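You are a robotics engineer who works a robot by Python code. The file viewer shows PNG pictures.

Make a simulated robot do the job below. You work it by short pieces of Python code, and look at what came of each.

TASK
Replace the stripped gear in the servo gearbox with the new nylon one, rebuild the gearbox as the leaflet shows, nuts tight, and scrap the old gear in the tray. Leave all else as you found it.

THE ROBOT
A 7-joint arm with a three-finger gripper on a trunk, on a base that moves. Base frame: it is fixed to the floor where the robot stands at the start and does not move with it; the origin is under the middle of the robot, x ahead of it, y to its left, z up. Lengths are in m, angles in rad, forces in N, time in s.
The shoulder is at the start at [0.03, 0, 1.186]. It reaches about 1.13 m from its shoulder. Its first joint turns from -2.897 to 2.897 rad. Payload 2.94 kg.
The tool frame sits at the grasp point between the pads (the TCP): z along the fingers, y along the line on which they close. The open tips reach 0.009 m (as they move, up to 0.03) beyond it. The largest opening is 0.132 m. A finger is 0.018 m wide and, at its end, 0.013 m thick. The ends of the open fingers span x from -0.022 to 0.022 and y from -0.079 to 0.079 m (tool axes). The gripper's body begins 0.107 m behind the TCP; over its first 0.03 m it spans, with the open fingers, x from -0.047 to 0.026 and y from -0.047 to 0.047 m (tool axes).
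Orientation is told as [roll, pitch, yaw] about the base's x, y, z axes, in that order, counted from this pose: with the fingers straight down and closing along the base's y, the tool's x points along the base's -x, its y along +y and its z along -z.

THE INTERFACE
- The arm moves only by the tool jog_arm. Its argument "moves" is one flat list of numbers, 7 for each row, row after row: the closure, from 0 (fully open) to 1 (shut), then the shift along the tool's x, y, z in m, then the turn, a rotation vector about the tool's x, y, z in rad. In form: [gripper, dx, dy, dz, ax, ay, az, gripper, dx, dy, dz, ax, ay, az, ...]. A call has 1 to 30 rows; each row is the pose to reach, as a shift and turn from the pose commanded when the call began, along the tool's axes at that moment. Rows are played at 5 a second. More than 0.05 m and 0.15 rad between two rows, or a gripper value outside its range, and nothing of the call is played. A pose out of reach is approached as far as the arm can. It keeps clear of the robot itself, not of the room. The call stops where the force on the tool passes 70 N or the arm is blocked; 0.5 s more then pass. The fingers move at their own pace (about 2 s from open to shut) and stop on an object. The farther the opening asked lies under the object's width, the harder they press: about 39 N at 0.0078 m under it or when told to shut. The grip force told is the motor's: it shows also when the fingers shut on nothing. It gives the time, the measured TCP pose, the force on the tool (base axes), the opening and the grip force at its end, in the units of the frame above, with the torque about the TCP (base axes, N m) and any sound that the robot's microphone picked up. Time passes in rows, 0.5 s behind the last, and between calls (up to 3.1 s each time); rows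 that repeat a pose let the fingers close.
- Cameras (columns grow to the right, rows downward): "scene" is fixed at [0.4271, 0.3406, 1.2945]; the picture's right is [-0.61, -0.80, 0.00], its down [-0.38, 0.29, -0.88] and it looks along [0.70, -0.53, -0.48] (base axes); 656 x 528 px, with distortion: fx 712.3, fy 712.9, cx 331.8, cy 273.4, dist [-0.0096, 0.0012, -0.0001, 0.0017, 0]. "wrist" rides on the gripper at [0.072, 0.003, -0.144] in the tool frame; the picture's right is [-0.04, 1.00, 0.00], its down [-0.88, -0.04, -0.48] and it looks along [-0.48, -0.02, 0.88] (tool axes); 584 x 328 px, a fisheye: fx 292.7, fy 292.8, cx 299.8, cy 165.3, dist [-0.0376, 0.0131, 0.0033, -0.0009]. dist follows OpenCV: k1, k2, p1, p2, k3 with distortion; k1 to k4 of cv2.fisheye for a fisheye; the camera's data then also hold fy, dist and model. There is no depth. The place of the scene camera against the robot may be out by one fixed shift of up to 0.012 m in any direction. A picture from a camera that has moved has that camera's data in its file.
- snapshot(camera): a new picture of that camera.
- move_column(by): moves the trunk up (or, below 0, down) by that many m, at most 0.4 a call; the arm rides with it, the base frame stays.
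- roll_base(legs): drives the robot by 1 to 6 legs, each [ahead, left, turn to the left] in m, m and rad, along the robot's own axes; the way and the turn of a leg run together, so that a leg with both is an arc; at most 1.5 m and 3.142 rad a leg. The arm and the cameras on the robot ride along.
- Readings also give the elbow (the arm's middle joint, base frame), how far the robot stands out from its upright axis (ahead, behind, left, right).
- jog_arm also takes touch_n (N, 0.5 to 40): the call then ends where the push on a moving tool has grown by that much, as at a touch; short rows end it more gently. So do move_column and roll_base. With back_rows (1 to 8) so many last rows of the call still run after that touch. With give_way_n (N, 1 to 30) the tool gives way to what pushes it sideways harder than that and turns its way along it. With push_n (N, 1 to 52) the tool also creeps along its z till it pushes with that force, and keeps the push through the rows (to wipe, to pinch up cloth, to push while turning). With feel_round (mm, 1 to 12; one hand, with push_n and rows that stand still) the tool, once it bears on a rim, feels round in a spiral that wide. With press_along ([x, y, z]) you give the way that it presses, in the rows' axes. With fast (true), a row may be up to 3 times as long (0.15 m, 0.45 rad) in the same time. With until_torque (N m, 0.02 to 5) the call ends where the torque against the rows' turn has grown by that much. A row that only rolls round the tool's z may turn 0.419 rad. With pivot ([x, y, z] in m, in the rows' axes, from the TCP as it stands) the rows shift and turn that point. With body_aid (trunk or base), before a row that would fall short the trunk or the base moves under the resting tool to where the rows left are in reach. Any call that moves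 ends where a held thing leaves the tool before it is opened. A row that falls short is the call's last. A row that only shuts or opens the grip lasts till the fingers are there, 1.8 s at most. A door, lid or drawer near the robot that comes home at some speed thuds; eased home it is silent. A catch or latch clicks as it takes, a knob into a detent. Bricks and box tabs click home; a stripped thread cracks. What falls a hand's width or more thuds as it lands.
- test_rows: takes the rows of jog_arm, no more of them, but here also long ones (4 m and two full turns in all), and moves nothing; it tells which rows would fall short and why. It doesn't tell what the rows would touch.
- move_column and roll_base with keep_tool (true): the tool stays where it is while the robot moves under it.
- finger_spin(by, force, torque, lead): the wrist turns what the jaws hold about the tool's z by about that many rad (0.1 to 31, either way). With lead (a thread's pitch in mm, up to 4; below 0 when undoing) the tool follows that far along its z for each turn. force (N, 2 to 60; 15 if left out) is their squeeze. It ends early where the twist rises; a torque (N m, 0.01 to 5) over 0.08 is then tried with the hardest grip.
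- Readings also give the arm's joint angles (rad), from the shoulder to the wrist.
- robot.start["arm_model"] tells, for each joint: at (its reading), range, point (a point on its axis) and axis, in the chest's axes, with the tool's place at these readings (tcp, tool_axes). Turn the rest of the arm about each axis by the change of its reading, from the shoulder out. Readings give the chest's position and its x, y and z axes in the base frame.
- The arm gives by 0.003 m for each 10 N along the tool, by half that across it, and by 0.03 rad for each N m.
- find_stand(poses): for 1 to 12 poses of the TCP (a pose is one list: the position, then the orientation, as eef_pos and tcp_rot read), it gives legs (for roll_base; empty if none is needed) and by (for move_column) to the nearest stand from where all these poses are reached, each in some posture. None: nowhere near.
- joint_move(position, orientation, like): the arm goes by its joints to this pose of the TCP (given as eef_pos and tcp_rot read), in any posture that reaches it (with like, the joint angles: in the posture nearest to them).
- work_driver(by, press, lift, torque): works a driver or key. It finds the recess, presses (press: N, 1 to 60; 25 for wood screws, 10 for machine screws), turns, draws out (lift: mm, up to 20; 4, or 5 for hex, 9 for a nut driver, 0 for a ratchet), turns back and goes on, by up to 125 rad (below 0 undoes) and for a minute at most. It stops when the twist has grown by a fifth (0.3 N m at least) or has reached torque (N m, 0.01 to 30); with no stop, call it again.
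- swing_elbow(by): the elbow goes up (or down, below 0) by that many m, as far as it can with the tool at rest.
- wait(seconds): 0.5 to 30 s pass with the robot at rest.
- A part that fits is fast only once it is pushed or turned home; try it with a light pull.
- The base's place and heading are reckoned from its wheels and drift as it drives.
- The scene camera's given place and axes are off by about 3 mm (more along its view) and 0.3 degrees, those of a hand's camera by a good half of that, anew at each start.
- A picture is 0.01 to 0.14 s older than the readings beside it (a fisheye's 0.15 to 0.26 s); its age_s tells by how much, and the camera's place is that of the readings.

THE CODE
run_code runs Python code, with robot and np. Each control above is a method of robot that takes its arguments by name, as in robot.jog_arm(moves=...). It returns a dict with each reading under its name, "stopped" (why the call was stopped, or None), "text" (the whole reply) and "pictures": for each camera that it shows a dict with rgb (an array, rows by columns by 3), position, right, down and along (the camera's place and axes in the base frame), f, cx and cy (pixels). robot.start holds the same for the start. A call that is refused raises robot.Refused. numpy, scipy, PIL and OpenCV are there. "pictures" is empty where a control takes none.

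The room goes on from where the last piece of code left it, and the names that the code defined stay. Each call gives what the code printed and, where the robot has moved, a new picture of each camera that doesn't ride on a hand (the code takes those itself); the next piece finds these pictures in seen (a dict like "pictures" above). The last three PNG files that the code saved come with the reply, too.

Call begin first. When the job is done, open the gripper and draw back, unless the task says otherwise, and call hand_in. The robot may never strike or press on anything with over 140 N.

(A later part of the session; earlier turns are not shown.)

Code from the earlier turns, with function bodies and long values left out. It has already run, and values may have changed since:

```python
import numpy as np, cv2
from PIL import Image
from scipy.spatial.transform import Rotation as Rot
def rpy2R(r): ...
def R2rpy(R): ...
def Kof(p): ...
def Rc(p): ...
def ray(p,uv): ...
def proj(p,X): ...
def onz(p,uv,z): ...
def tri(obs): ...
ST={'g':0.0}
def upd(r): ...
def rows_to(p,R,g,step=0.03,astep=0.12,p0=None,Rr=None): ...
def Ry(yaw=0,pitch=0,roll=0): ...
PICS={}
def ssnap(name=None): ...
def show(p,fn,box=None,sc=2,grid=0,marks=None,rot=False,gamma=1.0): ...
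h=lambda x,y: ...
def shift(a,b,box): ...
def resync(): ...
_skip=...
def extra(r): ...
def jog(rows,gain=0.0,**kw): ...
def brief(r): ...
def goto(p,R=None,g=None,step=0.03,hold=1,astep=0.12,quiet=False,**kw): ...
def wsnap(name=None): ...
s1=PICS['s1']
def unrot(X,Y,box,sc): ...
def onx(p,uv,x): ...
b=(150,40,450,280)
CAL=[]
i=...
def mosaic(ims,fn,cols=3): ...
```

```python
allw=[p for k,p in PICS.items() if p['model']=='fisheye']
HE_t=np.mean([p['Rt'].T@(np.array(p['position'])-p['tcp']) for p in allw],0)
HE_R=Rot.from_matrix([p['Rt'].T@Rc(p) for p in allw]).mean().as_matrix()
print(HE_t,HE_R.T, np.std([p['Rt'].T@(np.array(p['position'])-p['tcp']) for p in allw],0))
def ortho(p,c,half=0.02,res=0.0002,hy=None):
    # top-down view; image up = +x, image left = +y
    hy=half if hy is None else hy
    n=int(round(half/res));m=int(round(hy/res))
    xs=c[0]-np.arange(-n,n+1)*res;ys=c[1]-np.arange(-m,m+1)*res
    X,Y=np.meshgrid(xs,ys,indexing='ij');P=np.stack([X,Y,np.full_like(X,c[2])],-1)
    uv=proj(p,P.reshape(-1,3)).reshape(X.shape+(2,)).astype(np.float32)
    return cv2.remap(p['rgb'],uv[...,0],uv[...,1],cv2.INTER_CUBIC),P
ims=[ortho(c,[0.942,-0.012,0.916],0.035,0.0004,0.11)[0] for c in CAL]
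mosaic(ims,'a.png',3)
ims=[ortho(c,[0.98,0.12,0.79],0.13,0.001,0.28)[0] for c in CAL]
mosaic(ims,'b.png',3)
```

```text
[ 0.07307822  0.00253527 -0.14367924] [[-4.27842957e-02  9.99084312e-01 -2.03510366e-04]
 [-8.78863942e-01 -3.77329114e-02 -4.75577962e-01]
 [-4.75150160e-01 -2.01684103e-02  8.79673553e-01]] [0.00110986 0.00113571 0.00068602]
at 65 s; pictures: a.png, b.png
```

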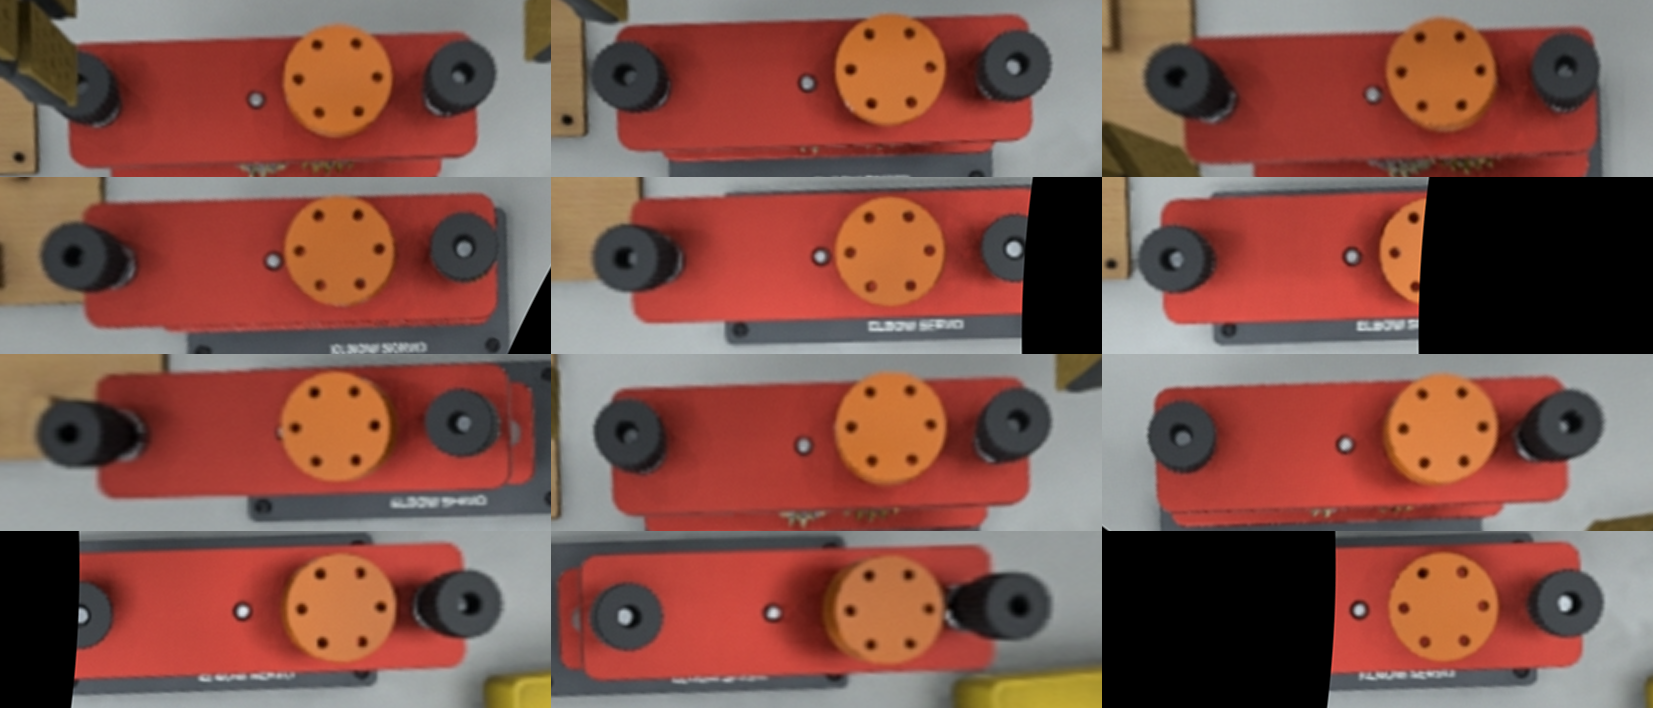

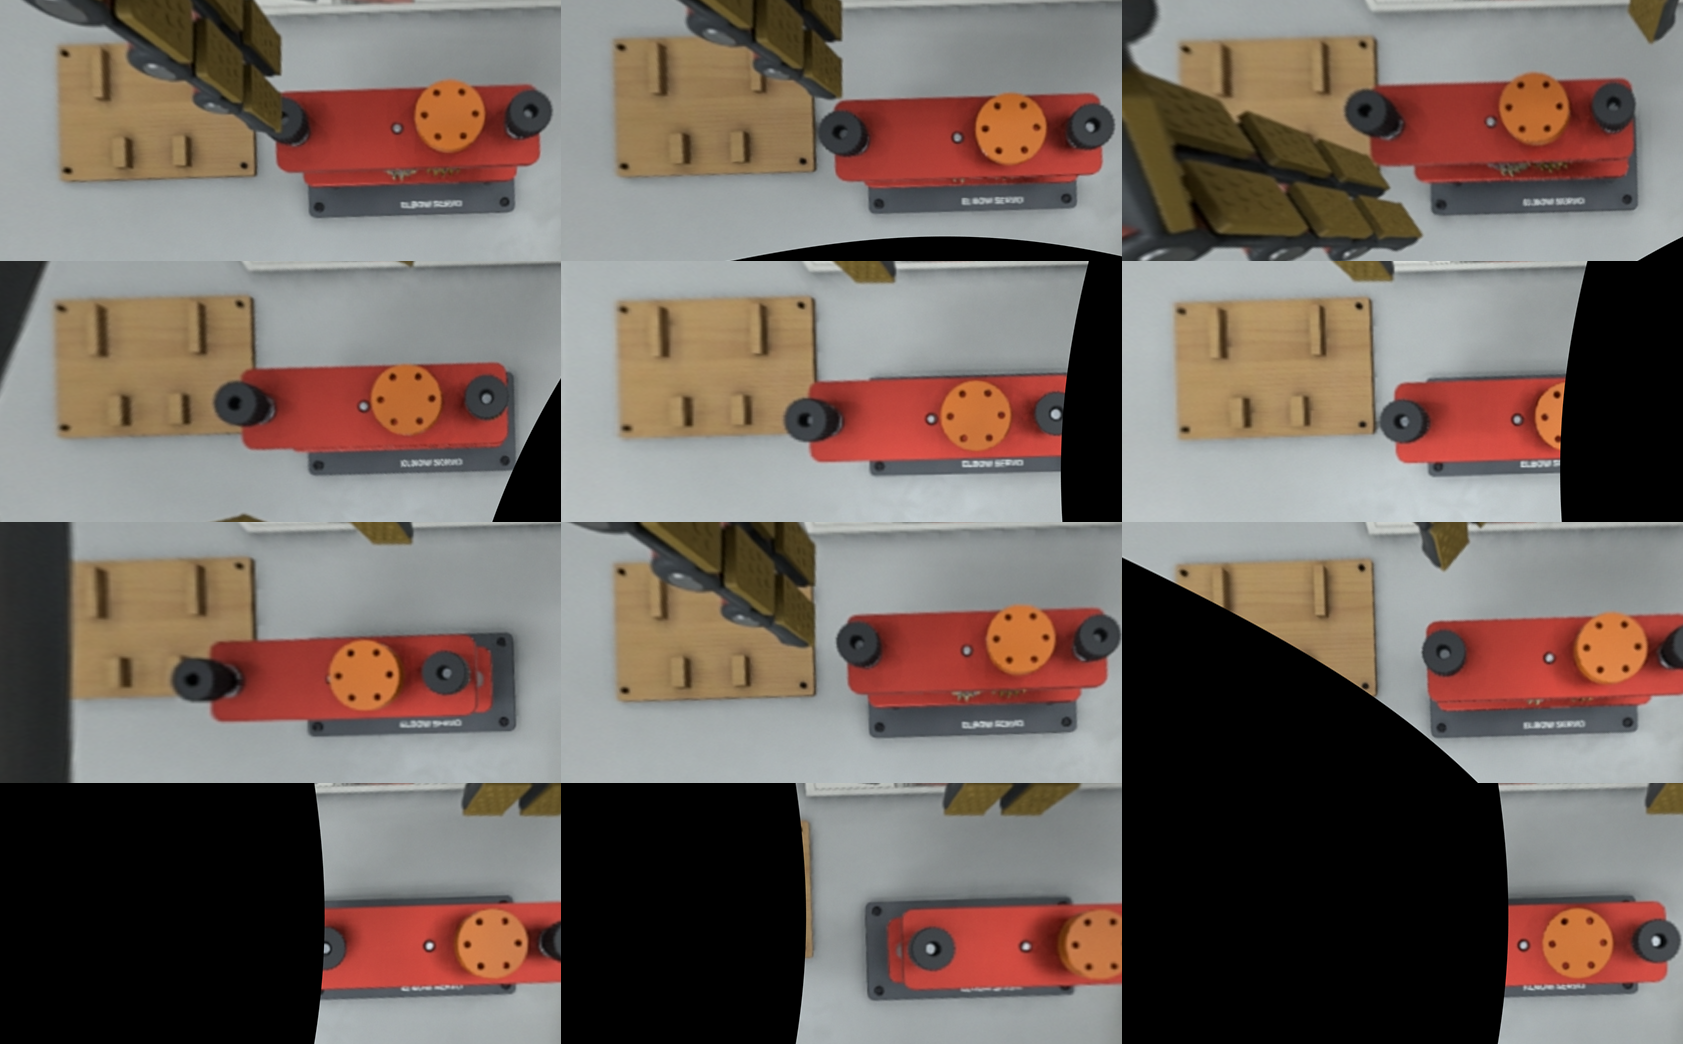

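```python
from scipy.optimize import least_squares
from scipy import ndimage as ndi
def gray(p):
    if 'gray' not in p: p['gray']=cv2.cvtColor(p['rgb'],cv2.COLOR_RGB2GRAY).astype(np.float32)
    return p['gray']
def patch(p,c,e1,e2,n,res,img=None):
    k=np.arange(-n,n+1)*res
    P=np.array(c)+k[:,None,None]*np.array(e1)+k[None,:,None]*np.array(e2)
    uv=proj(p,P.reshape(-1,3)).reshape(2*n+1,2*n+1,2).astype(np.float32)
    ok=uv[...,0].min()>1 and uv[...,1].min()>1 and uv[...,0].max()<p['rgb'].shape[1]-2 and uv[...,1].max()<p['rgb'].shape[0]-2
    return cv2.remap(gray(p) if img is None else img,uv[...,0],uv[...,1],cv2.INTER_CUBIC),ok
def peak(m):
    i,j=np.unravel_index(np.argmax(m),m.shape)
    if i in(0,m.shape[0]-1) or j in(0,m.shape[1]-1): return None
    di=0.5*(m[i-1,j]-m[i+1,j])/(m[i-1,j]-2*m[i,j]+m[i+1,j]);dj=0.5*(m[i,j-1]-m[i,j+1])/(m[i,j-1]-2*m[i,j]+m[i,j+1])
    return i+di-(m.shape[0]-1)/2,j+dj-(m.shape[1]-1)/2,m[i,j]
def disk_t(r,R,res,blur=0.0006,rin=0):
    n=int(round(R/res));k=np.arange(-n,n+1)*res;d=np.hypot(*np.meshgrid(k,k))
    t=1-((d<r)&(d>=rin)).astype(np.float32)
    return ndi.gaussian_filter(t,blur/res)
EX=np.array([1.,0,0]);EY=np.array([0,1.,0]);EZ=np.array([0,0,1.])
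def detect(p,f,search=0.003):
    res=f['res'];T=f['T'];n=T.shape[0]//2+int(search/res)
    if np.dot(np.cross(f['e1'],f['e2']),np.array(p['position'])-f['X'])/np.linalg.norm(np.array(p['position'])-f['X'])<0.3: return None
    I,ok=patch(p,f['X'],f['e1'],f['e2'],n,res)
    if not ok: return None
    pk=peak(cv2.matchTemplate(I,T,cv2.TM_CCOEFF_NORMED))
    if pk is None or pk[2]<f.get('thr',0.75): return None
    return proj(p,f['X']+pk[0]*res*f['e1']+pk[1]*res*f['e2'])
FE={}
def blobf(X,r,R,thr=0.7,rin=0): return dict(X=np.array(X,float),e1=EX,e2=EY,res=0.00025,T=disk_t(r,R,0.00025,rin=rin),thr=thr)
for k in range(6):
    a=np.radians(91.5+60*k);FE['h%d'%k]=blobf([0.9462+0.016*np.cos(a),-0.0372+0.016*np.sin(a),0.916],0.002,0.0036)
FE['pin']=blobf([0.9455,-0.0045,0.895],0.0036,0.005,0.6,0.0025)
for k,X in dict(bFL=(0.904,0.083),bFR=(0.908,-0.104),bBL=(0.984,0.085),bBR=(0.988,-0.102)).items(): FE[k]=blobf([*X,0.792],0.004,0.0062)
for k,X in dict(w1=(0.944,0.157),w2=(0.94,0.336),w3=(1.062,0.338),w4=(1.066,0.159)).items(): FE[k]=blobf([*X,0.792],0.0035,0.006)
# leaflet plane
L0=np.array([1.112,-0.06,0.785]);Le1=np.array([0.5,0,0.866]);Le2=np.array([-0.022,1,0.]);Le2-=Le1*(Le1@Le2);Le2/=np.linalg.norm(Le2)
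ims=[]
for nm in ['l1','l2','v1','c4','c10','l3']:
    I,_=patch(PICS[nm],L0+0.15*Le1,-Le1,-Le2,230,0.001,PICS[nm]['rgb']);ims.append(I[60:400])
mosaic(ims,'a.png',3)
for nm in PICS:
    if PICS[nm]['model']=='fisheye': print(nm,[k for k,f in FE.items() if detect(PICS[nm],f,0.005) is not None])
```

```text
v1 ['h0', 'h1', 'h2', 'h3', 'h4', 'h5', 'bFL', 'bFR', 'w1', 'w2']
v2 ['h0', 'h1', 'h2', 'h3', 'h4', 'h5', 'bFL', 'bFR', 'w1', 'w2', 'w3']
v3 ['h0', 'h1', 'h2', 'h3', 'h4', 'h5', 'bFL', 'bBL', 'w2', 'w3']
l1 ['w3', 'w4']
l2 ['w4']
l3 []
l4 []
s1 []
s2 ['h0', 'h1', 'h2', 'h3', 'h4', 'h5', 'bFL', 'bFR', 'w1', 'w2']
c0 ['h0', 'h1', 'h2', 'h3', 'h4', 'h5', 'bFL', 'bFR', 'w1']
c1 ['h0', 'h1', 'h2', 'h3', 'h4', 'h5', 'bFL', 'bFR', 'w1', 'w2', 'w3']
c2 ['h0', 'h1', 'h2', 'h3', 'h4', 'h5', 'bFL', 'bFR', 'w3', 'w4']
c3 ['h0', 'h1', 'h2', 'h3', 'h4', 'h5', 'bFL', 'w2', 'w3', 'w4']
c4 ['h0', 'h1', 'h2', 'h3', 'h4', 'h5', 'bFL', 'w2', 'w3', 'w4']
c5 ['bFL', 'w1', 'w2', 'w3', 'w4']
c6 ['h0', 'h1', 'h2', 'h3', 'h4', 'h5', 'bFL', 'bFR', 'bBR', 'w4']
c7 ['h0', 'h1', 'h2', 'h3', 'h4', 'h5', 'bFL', 'bFR', 'w1', 'w2', 'w3']
c8 ['h0', 'h1', 'h2', 'h3', 'h4', 'h5', 'bFR', 'w4']
c9 ['h0', 'h1', 'h2', 'h3', 'h4', 'h5', 'bFR']
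c10 ['h0', 'h1', 'h2', 'h3', 'h4', 'h5', 'bFL', 'bFR', 'bBL', 'bBR']
c11 ['h0', 'h1', 'h2', 'h3', 'h4', 'h5', 'bFR']
at 65 s; pictures: a.png
```

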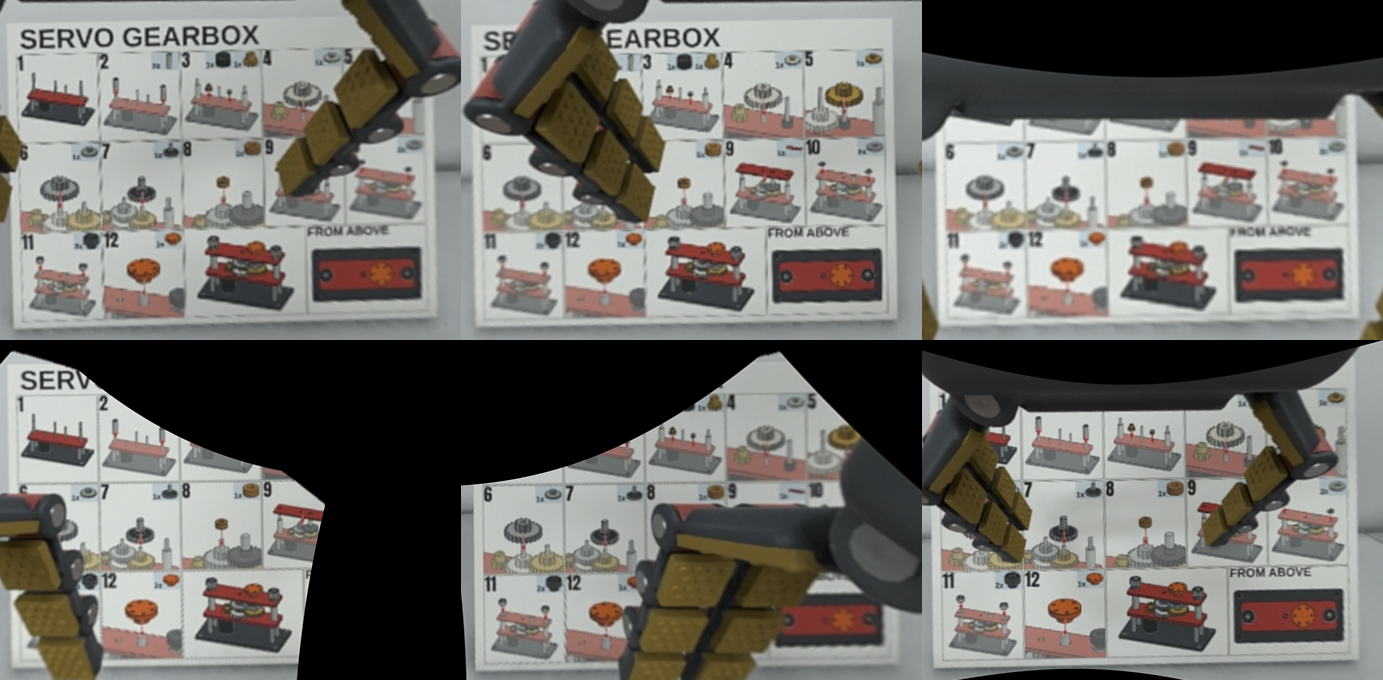

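```python
def lp(j,i): return L0+0.15*Le1-(i+60-230)*0.001*Le1-(j-230)*0.001*Le2
k=0
for nm,lst in [('l1',[(60,100),(135,108),(220,100),(60,195),(140,200),(222,190),(248,212),(60,280),(142,272),(215,255),(272,255),(215,290),(275,290),(32,243),(105,243),(175,243),(50,40),(140,38),(230,35),(105,155),(180,152),(30,155),(235,65)]),('l2',[(304,100),(384,100),(304,180),(384,180),(335,235),(322,275),(380,275),(412,275),(258,150),(345,147),(345,62)])]:
    for j,i in lst:
        X=lp(j,i);T,ok=patch(PICS[nm],X,Le2,-Le1*-1,26,0.0005)
        e1,e2=Le1,Le2
        if np.cross(e1,e2)[0]>0: e1,e2=Le2,Le1
        T,ok=patch(PICS[nm],X,e1,e2,26,0.0005)
        FE['L%d'%k]=dict(X=X,e1=e1,e2=e2,res=0.0005,T=T,thr=0.85);k+=1
FE['pin']=blobf([0.9455,-0.0045,0.895],0.0024,0.0034,0.6);FE['pin']['T']=1-FE['pin']['T']
def setcam(p,tp,tR):
    q=dict(p);C=tR@HE_R
    q['position']=tp+tR@HE_t;q['right'],q['down'],q['along']=C[:,0],C[:,1],C[:,2];q['tp']=tp;q['tR']=tR
    return q
HE_t0,HE_R0=HE_t.copy(),HE_R.copy()
def prior(p):
    R2=Rc(p)@HE_R0.T;p2=np.array(p['position'])-R2@HE_t0
    Rs=[p['Rt'],R2];ps=[p['tcp'],p2]
    if 'cp' in p: Rs.append(p['cR']);ps.append(p['cp'])
    return np.mean(ps,0),Rot.from_matrix(Rs).mean().as_matrix()
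names=[n for n in PICS if PICS[n]['model']=='fisheye']
PRI={n:prior(PICS[n]) for n in names}
CUR={n:setcam(PICS[n],*PRI[n]) for n in names}
def BA(search):
    global HE_t,HE_R
    obs={n:{k:uv for k,f in FE.items() if (uv:=detect(CUR[n],f,search)) is not None} for n in names}
    keys=[k for k in FE if sum(k in o for o in obs.values())>=2]
    ki={k:i for i,k in enumerate(keys)};nv=len(names)
    idx={n:[ki[k] for k in obs[n] if k in ki] for n in names};UV={n:np.array([obs[n][k] for k in obs[n] if k in ki]) for n in names}
    X0=np.array([FE[k]['X'] for k in keys])
    def unpack(x):
        global HE_t,HE_R
        HE_t=HE_t0+x[:3]*1e-3;HE_R=Rot.from_rotvec(x[3:6]*1e-3).as_matrix()@HE_R0
        v=x[6:6+6*nv].reshape(-1,6);X=X0+x[6+6*nv:].reshape(-1,3)*1e-3
        cams={n:setcam(PICS[n],PRI[n][0]+v[i,:3]*1e-3,Rot.from_rotvec(v[i,3:]*1e-3).as_matrix()@PRI[n][1]) for i,n in enumerate(names)}
        return v,X,cams
    def res(x):
        v,X,cams=unpack(x)
        r=[x[:3]/2,x[3:6]/4,(v[:,:3]/0.7).ravel(),(v[:,3:]/1.8).ravel()]
        for n in names: r.append(((proj(cams[n],X[idx[n]])-UV[n])/0.2).ravel())
        return np.concatenate(r)
    o=least_squares(res,np.zeros(6+6*nv+3*len(keys)),loss='soft_l1',f_scale=2,max_nfev=30)
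    v,X,cams=unpack(o.x)
    for k in keys: FE[k]['X']=X[ki[k]]
    CUR.update(cams)
    print('HE',np.round(o.x[:6],2))
    for i,n in enumerate(names): print(n,len(idx[n]),np.round(v[i],1),'rms',np.round(np.sqrt(np.mean((proj(cams[n],X[idx[n]])-UV[n])**2)),2))
BA(0.005);BA(0.002)
for k in FE:
    if k[0]!='L': print(k,np.round(FE[k]['X']*1000,1))
```

```text
HE [ 0.97  1.03 -0.89 -1.53 -1.86  0.57]
v1 35 [-0.9  1.4  0.1  0.6  0.1  0.8] rms 0.08
v2 30 [ 1.3  0.4  0.1 -0.7  1.6 -0.5] rms 0.09
v3 29 [ 0.9  0.5  0.3 -4.4 -0.1  2. ] rms 0.11
l1 32 [-0.2 -0.2 -1.1  3.9  4.1 -6.1] rms 0.1
l2 28 [-0.7  0.  -0.3  1.6  0.6  0.8] rms 0.06
l3 22 [ 0.4  0.4 -0.1 -2.3  1.6 -2.1] rms 0.1
l4 26 [ 0.2  0.4 -0.7  1.2  3.2 -0.6] rms 0.08
s1 18 [ 0.4  0.1  0.8  1.1 -3.   0.3] rms 0.09
s2 39 [-1.1 -0.4  0.7  0.4 -0.6  0.8] rms 0.1
c0 30 [ 0.3 -0.2  1.5 -0.1 -2.4  1. ] rms 0.21
c1 28 [-0.6 -0.2 -0.7 -0.6 -0.9  1.5] rms 0.09
c2 27 [-0.1 -0.2  0.5  0.1 -3.   2.2] rms 0.12
c3 29 [ 0.2  0.1  0.3 -1.3  1.5  3.4] rms 0.07
c4 26 [ 0.4  0.8 -0.1 -0.5  0.2  1.9] rms 0.08
c5 19 [ 0.7 -0.9  1.1  0.2 -0.7 -1.1] rms 0.1
c6 24 [-0.7 -0.6  0.4  2.4  0.5  0.4] rms 0.1
c7 30 [ 0.1 -0.4 -0.5 -1.4  0.1 -0.9] rms 0.2
c8 22 [ 0.  -0.3 -0.4 -0.9 -0.  -0.7] rms 0.07
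c9 22 [-0.3  0.  -1.2  0.7 -0.8 -1.9] rms 0.26
c10 23 [-0.  -0.3  0.2 -1.2 -0.8 -0.5] rms 0.45
c11 19 [-0.2 -0.2 -0.7 -0.2 -2.5 -0.6] rms 0.22
HE [ 1.03  1.06 -0.78 -1.26 -1.92  0.46]
v1 35 [-0.9  1.4  0.   0.8  0.   0.9] rms 0.06
v2 30 [ 1.3  0.3  0.1 -0.6  1.4 -0.4] rms 0.09
v3 30 [ 0.8  0.6  0.3 -4.2 -0.1  2. ] rms 0.1
l1 32 [-0.3 -0.1 -1.1  3.8  4.  -6.3] rms 0.1
l2 28 [-0.7  0.  -0.2  1.7  0.7  0.9] rms 0.06
l3 22 [ 0.4  0.4 -0.1 -2.1  1.7 -2.2] rms 0.09
l4 26 [ 0.2  0.4 -0.6  1.2  3.  -0.7] rms 0.06
s1 19 [ 0.6  0.   0.5  0.8 -3.7  0.4] rms 0.1
s2 39 [-1.2 -0.4  0.8  0.4 -0.4  0.9] rms 0.09
c0 29 [ 0.3 -0.2  1.4  0.1 -2.7  1.3] rms 0.16
c1 28 [-0.6 -0.3 -0.8 -0.6 -1.3  1.5] rms 0.08
c2 27 [-0.1 -0.2  0.5 -0.  -3.   2.2] rms 0.11
c3 29 [ 0.2  0.1  0.3 -1.4  1.4  3.3] rms 0.08
c4 27 [ 0.3  0.8 -0.2 -0.7  0.1  1.8] rms 0.07
c5 20 [ 0.7 -0.9  1.   0.  -0.4 -1. ] rms 0.1
c6 27 [-0.8 -0.6  0.4  2.   0.5  0.1] rms 0.07
c7 29 [ 0.2 -0.5 -0.6 -1.2 -0.2 -0.6] rms 0.07
c8 24 [-0.  -0.3 -0.3 -0.5 -0.1 -0.7] rms 0.08
c9 21 [-0.2  0.2 -0.6  0.7  0.7 -2.6] rms 0.08
c10 22 [-0.1 -0.3  0.2 -1.2 -1.  -0.6] rms 0.08
c11 19 [-0.2 -0.2 -0.6 -0.2 -2.8 -0.6] rms 0.27
h0 [947.8 -20.4 916.4]
h1 [934.2 -28.7 916.5]
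h2 [934.7 -44.7 916.4]
h3 [948.7 -52.4 916.3]
h4 [962.3 -44.  916.4]
h5 [961.9 -28.  916.3]
pin [947.3  -1.9 895.1]
bFL [905.4  83.5 789.9]
bFR [ 910.7 -103.8  790. ]
bBL [985.4  85.7 789. ]
bBR [ 991.2 -101.3  789.8]
w1 [947.8 160.8 787.6]
w2 [942.8 340.9 787.4]
w3 [1062.8  344.4  787.2]
w4 [1067.9  164.2  787.4]
at 65 s; pictures: none, as the robot has not moved
```

```python
def locate(p,use=None,verbose=True):
    pp,pR=prior(p)
    x=np.zeros(6)
    mk=lambda x:setcam(p,pp+x[:3]*1e-3,Rot.from_rotvec(x[3:]*1e-3).as_matrix()@pR)
    for search in (0.005,0.002):
        q=mk(x)
        ob={k:uv for k,f in FE.items() if not f.get('off') and (uv:=detect(q,f,search)) is not None}
        if len(ob)==0: break
        X=np.array([FE[k]['X'] for k in ob]);U=np.array(list(ob.values()))
        o=least_squares(lambda x:np.r_[x[:3]/0.9,x[3:]/2.5,((proj(mk(x),X)-U)/0.15).ravel()],x,loss='cauchy',f_scale=2.5);x=o.x
    q=mk(x)
    if len(ob):
        e=np.linalg.norm(proj(q,X)-U,axis=1);sd=np.sqrt(np.diag(np.linalg.inv(o.jac.T@o.jac)))
        q['sd']=sd[:3];q['n']=int((e<0.4).sum())
        if verbose: print('loc n',q['n'],'/',len(e),'tp',np.round(q['tp']*1000,1),'-cp',np.round((q['tp']-p['cp'])*1000,1),'sd',np.round(sd[:3],2),'rpy',np.round(R2rpy(q['tR']),4))
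    else:
        q['n']=0;q['sd']=np.ones(3)
        if verbose: print('loc: no features')
    return q
def look(name=None,verbose=True):
    q=locate(wsnap(),verbose=verbose)
    if name: LOC[name]=q
    return q
LOC={}
goto([0.84,0.0,0.98],Ry(-0.65),hold=2)
q=look()
ims=[];imw=[]
for g in [0,0.3,0.5,0.6,0.7,0.8,0.9,1.0]:
    r=jog([[g,0,0,0,0,0,0]]*3);print(g,r['opening'],r['finger_force'],r['t'])
    sp=ssnap();uv=proj(sp,ST['cp']);ims.append(show(sp,None,(uv[0]-90,uv[1]-130,uv[0]+90,uv[1]+50),2.4,marks=[uv]))
    wp=wsnap('g%.1f'%g);qq=setcam(wp,ST['cp'],ST['cR']);imw.append(show(wp,None,(170,80,450,300),1.6,marks=proj(qq,ST['cp']+np.array([[0,0,-0.01*k] for k in range(4)]))))
mosaic(ims,'a.png',4);mosaic(imw,'b.png',4)
```

```text
>> mean force: [-0.38, 0.25, 0.04]
t 67.6 pos [0.8405, -0.0006, 0.9809] err [ 0.5 -0.6  0.9] rot [0.001, -0.006, -0.647] F [-0.6, -0.2, 0.6] T [-0.01, 0.03, -0.05] open 0.132 ff 0.0 STOP None
loc n 22 / 22 tp [840.   -1.1 980.4] -cp [ 0.  -1.1  0.4] sd [0.11 0.13 0.17] rpy [-0.0008 -0.0078 -0.6457]
  >> mean force: [-0.31, -0.02, 0.09]
0 0.132 0.0 68.3
  >> mean force: [-0.03, -0.1, 0.03]
0.3 0.092 0.1 69.9
  >> mean force: [0.02, 0.04, -0.01]
0.5 0.0662 0.1 71.3
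  >> mean force: [0.12, 0.08, -0.14]
0.6 0.0529 0.1 72.5
  >> mean force: [-0.04, 0.05, 0.04]
0.7 0.0401 0.0 74.0
  >> mean force: [0.06, 0.05, 0.19]
0.8 0.0259 0.0 75.4
  >> mean force: [0.04, 0.0, 0.15]
0.9 0.0127 0.0 76.8
  >> mean force: [-0.13, 0.06, 0.06]
1.0 0.0 32.4 78.2
at 78 s; pictures: scene, a.png, b.png
```

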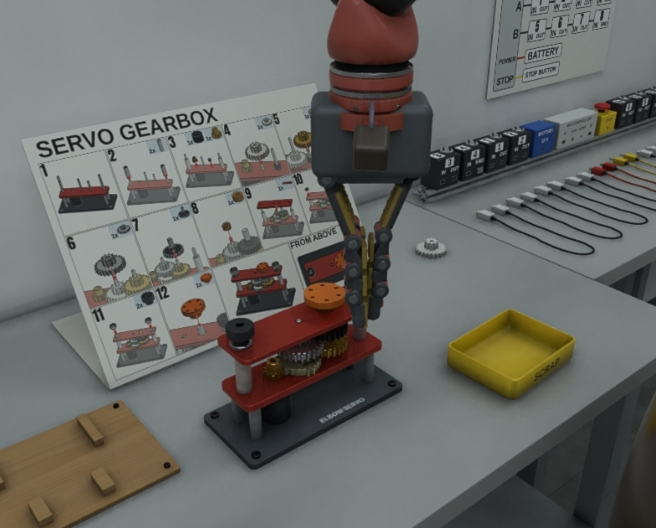

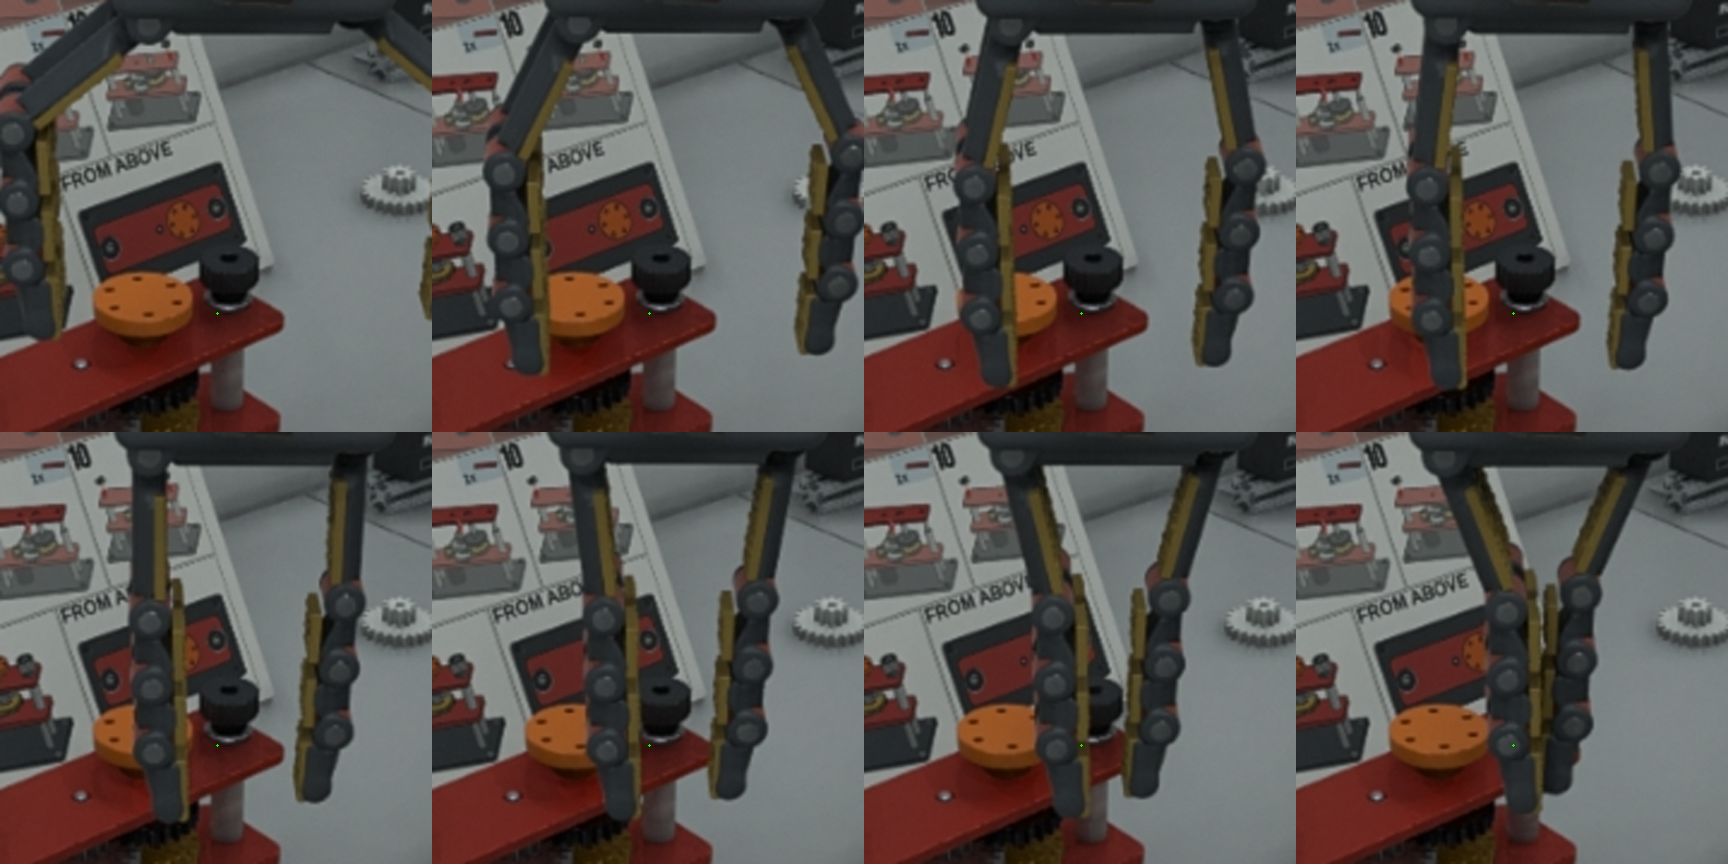

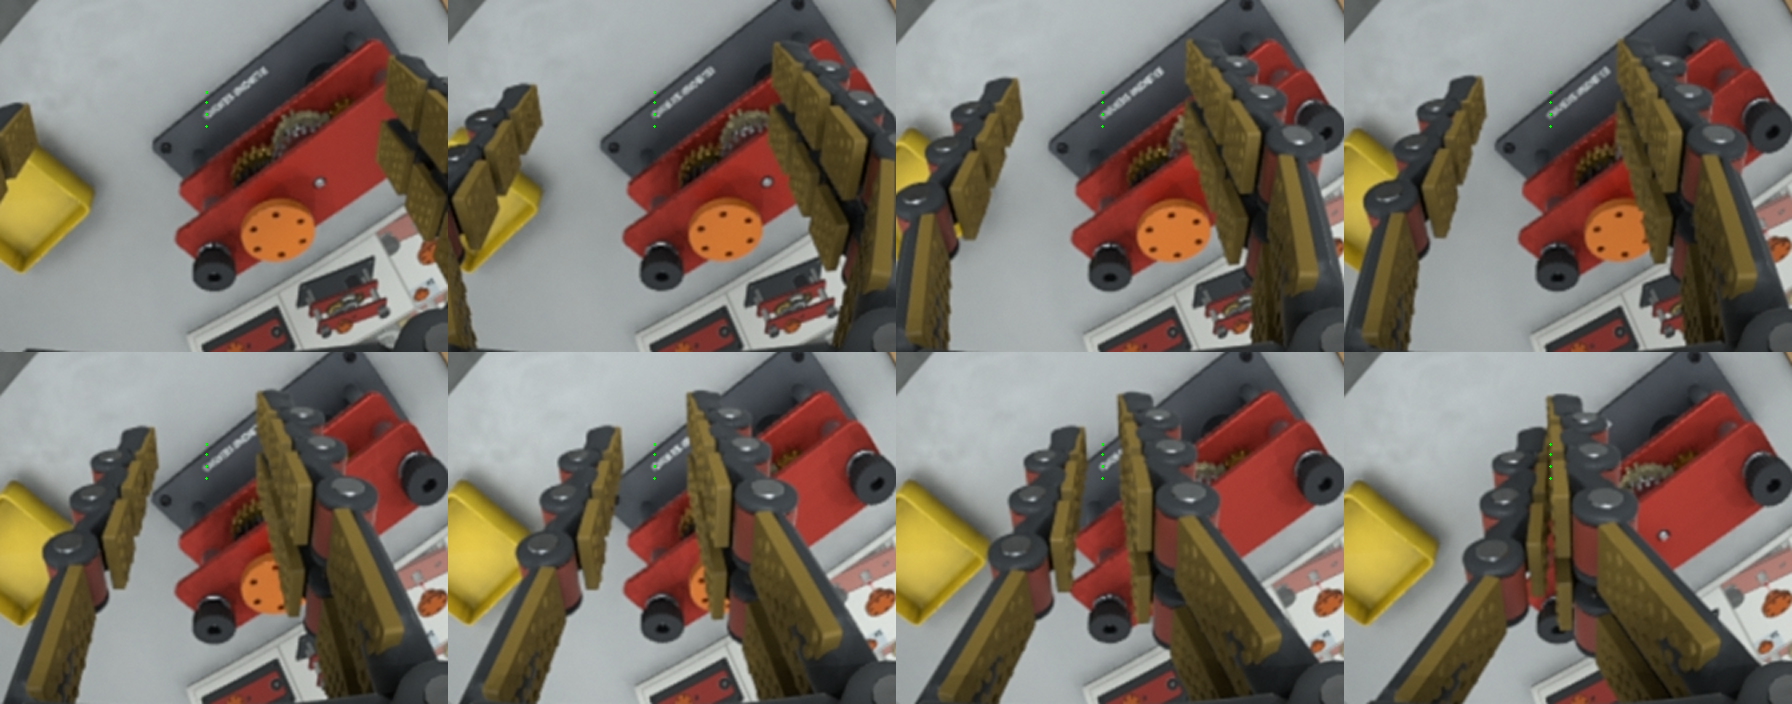

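```python
G=lambda w:float(np.clip(1-w/0.132,0,1))
def grip(w,n=2,quiet=False):
    r=jog([[G(w),0,0,0,0,0,0]]*n)
    if not quiet: brief(r)
    return r
def down(dist,step=0.001,touch=3,**kw):
    n=int(np.ceil(dist/step));dz=ST['cR'].T@np.array([0,0,-1.])
    r=jog([[ST['g'],*(dz*dist*k/n),0,0,0] for k in range(1,n+1)],touch_n=touch,**kw);brief(r);return r
grip(0.047)
goto([0.83,0.0,0.90],Ry(0))
goto([0.83,0.0,0.825],Ry(0),hold=2);look()
r=down(0.025,0.001);print(r['text'])
r=upd(robot.wait(seconds=1));print(r['text'])
q=look()
show(q,'a.png')
```

```text
>> mean force: [0.24, -0.19, -0.02]
t 79.6 pos [0.8404, -0.0013, 0.9799] err [ 0.4 -1.3 -0.1] rot [0.006, -0.003, -0.649] F [0.1, -0.2, 0.0] T [0.03, -0.02, -0.01] open 0.0467 ff 0.1 STOP None
t 81.4 pos [0.8298, -0.0004, 0.8998] err [-0.2 -0.4 -0.2] rot [-0.002, -0.005, 0.001] F [0.2, -0.3, 0.1] T [0.02, -0.01, 0.0] open 0.0467 ff 0.0 STOP None
  >> mean force: [0.21, 0.39, -0.76]
t 82.6 pos [0.8289, -0.0007, 0.8235] err [-1.1 -0.7 -1.5] rot [-0.002, -0.005, 0.0] F [-0.3, 1.1, 0.3] T [0.03, -0.02, -0.01] open 0.0467 ff 0.0 STOP None
loc n 3 / 3 tp [ 8.304e+02 -5.000e-01  8.242e+02] -cp [ 0.4 -0.5 -0.8] sd [0.56 0.37 0.6 ] rpy [-0.0037 -0.0024 -0.0004]
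  >> stopped in row 16: the force on the tool changed by as much as was asked; the commanded pose now lies on the row's line, as far along as the tool got
t 86.3 pos [0.8291, 0.0004, 0.8102] err [0. 0. 0.] rot [-0.002, -0.003, 0.0] F [-0.8, -0.3, 2.4] T [0.03, 0.04, -0.01] open 0.0467 ff 0.2 STOP stopped in row 16: the force on the tool changed by as much as was asked; the commanded pose now lies on the row's line, as far along as the tool got
t: 86.3
eef_pos: [0.8291, 0.0004, 0.8102]
tcp_rot: [-0.002, -0.003, 0.0]
force: [-0.8, -0.3, 2.4]
ft_torque: [0.03, 0.04, -0.01]
opening: 0.0467
finger_force: 0.2
joint angles: [-0.422, 0.391, 0.654, 1.963, -0.01, 0.127, 0.429]
elbow: [0.7385, -0.0426, 1.4862]
joints allow a turn about the tool's z of: [2.618, -3.316]
trunk travel left (down, up): [-0.265, 0.275]
robot x, y, heading: [0.4359, -0.1611, 0.001]
stands out: [0.453, 0.288, 0.281, 0.27]
chest position: [0.4384, -0.1611, 1.1993]
chest axes: [[1.0, -0.0021, -0.0038], [0.0021, 1.0, -0.0024], [0.0038, 0.0024, 1.0]]
stopped in row 16: the force on the tool changed by as much as was asked; the commanded pose now lies on the row's line, as far along as the tool got
t: 87.3
eef_pos: [0.829, 0.0004, 0.8102]
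tcp_rot: [-0.002, -0.005, 0.0]
force: [-0.6, -0.2, 1.6]
mean force: [-0.65, -0.27, 1.55]
ft_torque: [0.05, 0.04, 0.02]
opening: 0.0467
finger_force: 0.1
joint angles: [-0.422, 0.391, 0.654, 1.963, -0.01, 0.127, 0.431]
elbow: [0.7385, -0.0426, 1.4862]
trunk travel left (down, up): [-0.265, 0.275]
robot x, y, heading: [0.4359, -0.1611, 0.001]
stands out: [0.453, 0.288, 0.281, 0.27]
chest position: [0.4384, -0.1611, 1.1993]
chest axes: [[1.0, -0.0021, -0.0038], [0.0021, 1.0, -0.0024], [0.0038, 0.0024, 1.0]]
loc n 2 / 2 tp [ 8.301e+02 -5.000e-01  8.101e+02] -cp [ 1.  -0.9 -0.1] sd [0.63 0.46 0.63] rpy [-0.0031 -0.0032  0.0008]
at 87 s; pictures: scene, a.png
```

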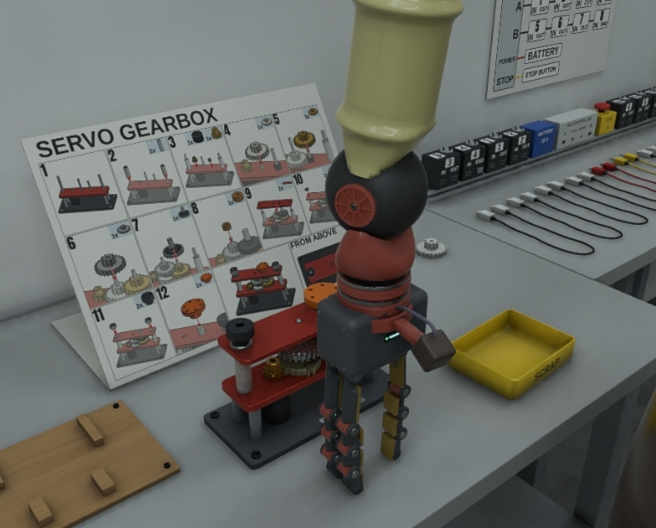

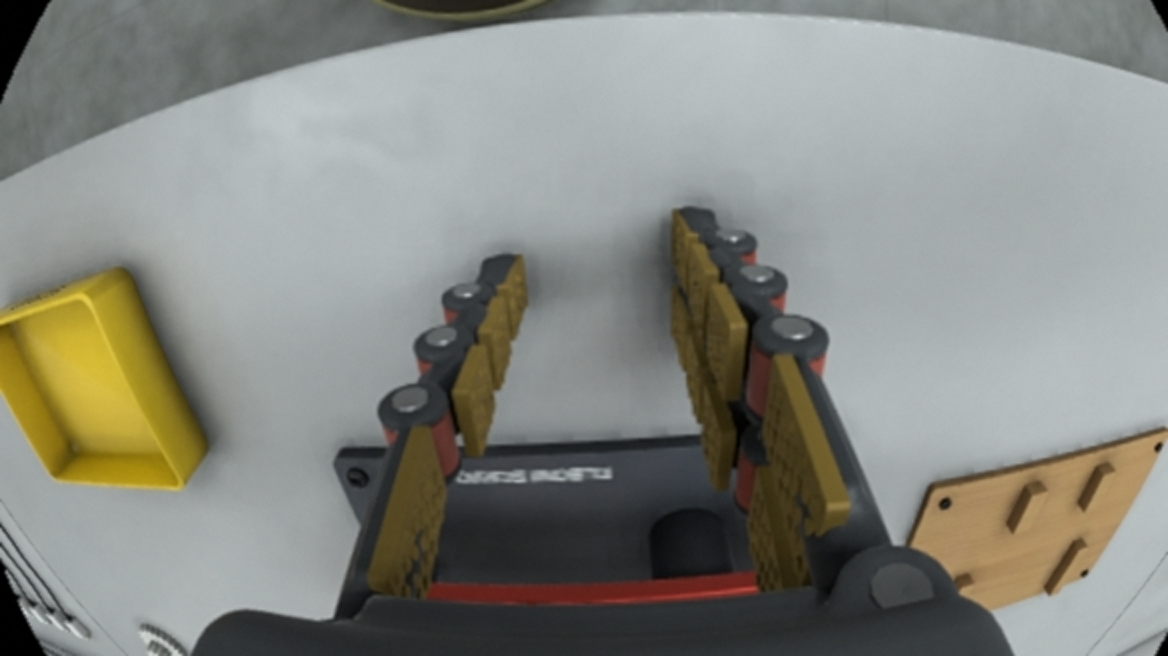

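```python
def jog(rows,**kw):
    r=robot.jog_arm(moves=[float(x) for row in rows for x in row],**kw);upd(r);ST['g']=rows[-1][0]
    for ln in r['text'].split('\n'):
        if ln.split(':')[0] not in _skip+('mean force',) and ln!=r['stopped']: print('  >>',ln)
    special=any(k in kw for k in ('push_n','give_way_n','feel_round','pivot'))
    if r['stopped'] and "on the row's line" in r['stopped'] and not special:
        A=np.array([[0]*7]+[list(x) for x in rows],float)
        # nearest point on the rows' path
        me=np.r_[ST['cR'].T@(ST['p']-ST['cp']),0.3*Rot.from_matrix(ST['cR'].T@ST['R']).as_rotvec()]
        W=np.array([1,1,1,.3,.3,.3]);best=None
        for a,b in zip(A[:-1],A[1:]):
            d=(b[1:]-a[1:])*W
            t=0 if d@d<1e-14 else np.clip((me-a[1:]*W)@d/(d@d),0,1)
            l=a+(b-a)*t;e=np.linalg.norm(me-l[1:]*W)
            if best is None or e<best[0]: best=(e,l)
        l=best[1]
    elif r['stopped'] or special: resync();return r
    else: l=np.array(rows[-1],float)
    ST['cp']=ST['cp']+ST['cR']@l[1:4];ST['cR']=ST['cR']@Rot.from_rotvec(l[4:7]).as_matrix()
    return r
def brief(r):
    print('t',r.get('t'),'cp',np.round(ST['cp']*1000,1),'err',np.round((ST['p']-ST['cp'])*1000,1),'rot',r.get('tcp_rot'),'F',r.get('mean force',r.get('force')),'T',r.get('ft_torque'),'open',r.get('opening'),'ff',r.get('finger_force'),'STOP',(r.get('stopped') or '')[:110])
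ST['cp']=np.array([0.8297,-0.0003,0.8100]);ST['cR']=rpy2R([-0.002,-0.004,0])
for w_ in (0.047,0.028,0.012,0.066):
    goto([0.8297,-0.0003,0.816],quiet=True);grip(w_,quiet=True)
    for z in (0.809,0.808):
        goto([0.8297,-0.0003,z],step=0.002,hold=4)
goto([0.83,0,0.86])
```

```text
t 90.3 cp [ 8.297e+02 -3.000e-01  8.090e+02] err [ 0.5 -1.  -1. ] rot [0.0, -0.004, -0.001] F [0.06, 0.7, 0.97] T [0.08, 0.0, -0.04] open 0.0467 ff 0.4 STOP 
t 91.4 cp [ 8.297e+02 -3.000e-01  8.080e+02] err [ 0.4 -0.6 -0.1] rot [0.0, -0.004, -0.001] F [1.49, -1.57, 4.47] T [0.04, -0.01, -0.01] open 0.0467 ff 0.0 STOP 
t 94.9 cp [ 8.297e+02 -3.000e-01  8.090e+02] err [ 2.  -0.2  1.4] rot [-0.003, -0.003, 0.0] F [-0.1, 0.1, 0.19] T [-0.03, -0.01, 0.02] open 0.0279 ff 0.0 STOP 
t 96.0 cp [ 8.297e+02 -3.000e-01  8.080e+02] err [2.  0.1 2.2] rot [-0.001, -0.005, 0.0] F [0.27, -1.41, 4.06] T [0.07, 0.06, -0.03] open 0.0279 ff 0.1 STOP 
t 99.5 cp [ 8.297e+02 -3.000e-01  8.090e+02] err [ 1.7 -2.7  0.3] rot [-0.003, -0.003, 0.0] F [0.18, -0.33, -0.25] T [0.0, -0.01, -0.02] open 0.0115 ff 0.0 STOP 
t 100.6 cp [ 8.297e+02 -3.000e-01  8.080e+02] err [ 0.2 -0.9  0. ] rot [-0.003, -0.003, 0.0] F [-0.2, 0.21, -0.33] T [0.0, 0.03, 0.02] open 0.0115 ff 0.0 STOP 
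t 104.7 cp [ 8.297e+02 -3.000e-01  8.090e+02] err [ 0.2  0.  -0.8] rot [-0.001, -0.003, 0.0] F [-0.05, 0.15, -0.11] T [0.01, -0.01, -0.06] open 0.0661 ff 0.1 STOP 
t 105.8 cp [ 8.297e+02 -3.000e-01  8.080e+02] err [0.2 0.  0.1] rot [-0.001, -0.001, 0.002] F [-0.54, -0.46, 1.75] T [0.06, 0.03, 0.04] open 0.0661 ff 0.1 STOP 
t 107.0 cp [830.  -0. 860.] err [0.9 0.8 0.2] rot [-0.001, -0.001, 0.0] F [0.3, -0.1, 0.1] T [-0.01, 0.04, 0.01] open 0.0661 ff 0.0 STOP
at 107 s; pictures: scene
```

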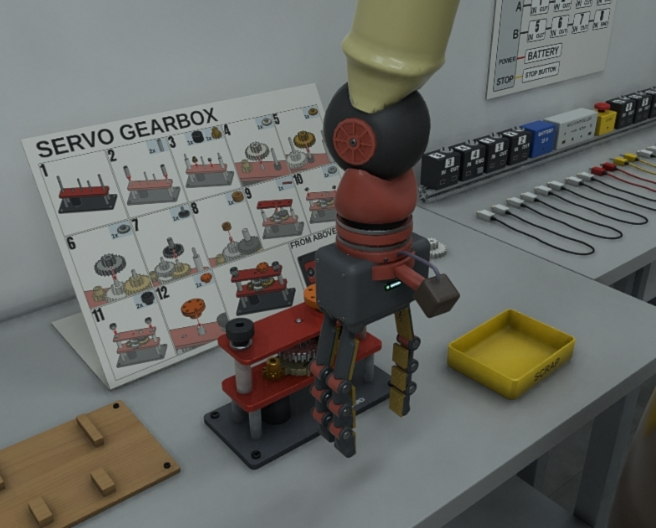

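```python
TIP=lambda w:0.030-(w/2-0.021)**2/0.12
GY=0.029
def servo(p,R,tol=0.0003,atol=0.003,it=4,name=None,first=True,step=0.03):
    p=np.array(p,float)
    if first: goto(p+ST.get('off',0),Rot.from_rotvec(ST.get('offR',np.zeros(3))).as_matrix()@R,hold=2,quiet=True,step=step)
    for k in range(it):
        q=look(name,verbose=False)
        e=p-q['tp'];a=Rot.from_matrix(R@q['tR'].T).as_rotvec()
        print(' servo n',q['n'],'e',np.round(e*1000,2),'a',np.round(a*1000,1),'sd',np.round(q['sd'],2))
        if (np.abs(e[:2]).max()<tol and abs(e[2])<2*tol and np.abs(a).max()<atol) or k==it-1: break
        goto(ST['cp']+e,Rot.from_rotvec(a).as_matrix()@ST['cR'],hold=2,quiet=True)
    ST['off']=ST['cp']-q['tp'];ST['offR']=Rot.from_matrix(ST['cR']@q['tR'].T).as_rotvec()
    return q
def circ(c,r,n=48):
    a=np.linspace(0,2*np.pi,n,endpoint=False);return np.array(c)+r*np.c_[np.cos(a),np.sin(a),0*a]
def sview(fn,c,half=70,sc=6,gamma=0.7):
    sp=ssnap();uv=proj(sp,c);return show(sp,fn,(uv[0]-half,uv[1]-half,uv[0]+half,uv[1]+half),sc,gamma=gamma)
HORN=np.mean([FE['h%d'%k]['X'] for k in range(6)],0);print(HORN)
grip(0.06,quiet=True)
goto([0.85,-0.02,0.99],Ry(-0.5),quiet=True)
RM=Ry(-np.pi/2+GY)
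q=servo([HORN[0],HORN[1],0.965],RM,name='h_above')
show(q,'a.png',marks=proj(q,np.array([f['X'] for f in FE.values() if (f['X']-q['position'])@q['along']>0.02])))
sview('b.png',HORN)
```

```text
[ 0.94827297 -0.03637959  0.91639717]
 servo n 22 e [-0.96  0.61  1.65] a [ 1.2 -5.6  1.7] sd [0.07 0.11 0.27]
 servo n 23 e [-0.37 -0.24 -0.54] a [-4.7  1.2  0.6] sd [0.08 0.11 0.26]
 servo n 23 e [ 0.56 -0.08 -0.4 ] a [-4.7  1.6  0.1] sd [0.07 0.1  0.26]
 servo n 23 e [ 0.38  0.87 -0.21] a [8.3 1.  0.1] sd [0.07 0.1  0.26]
at 114 s; pictures: scene, a.png, b.png
```

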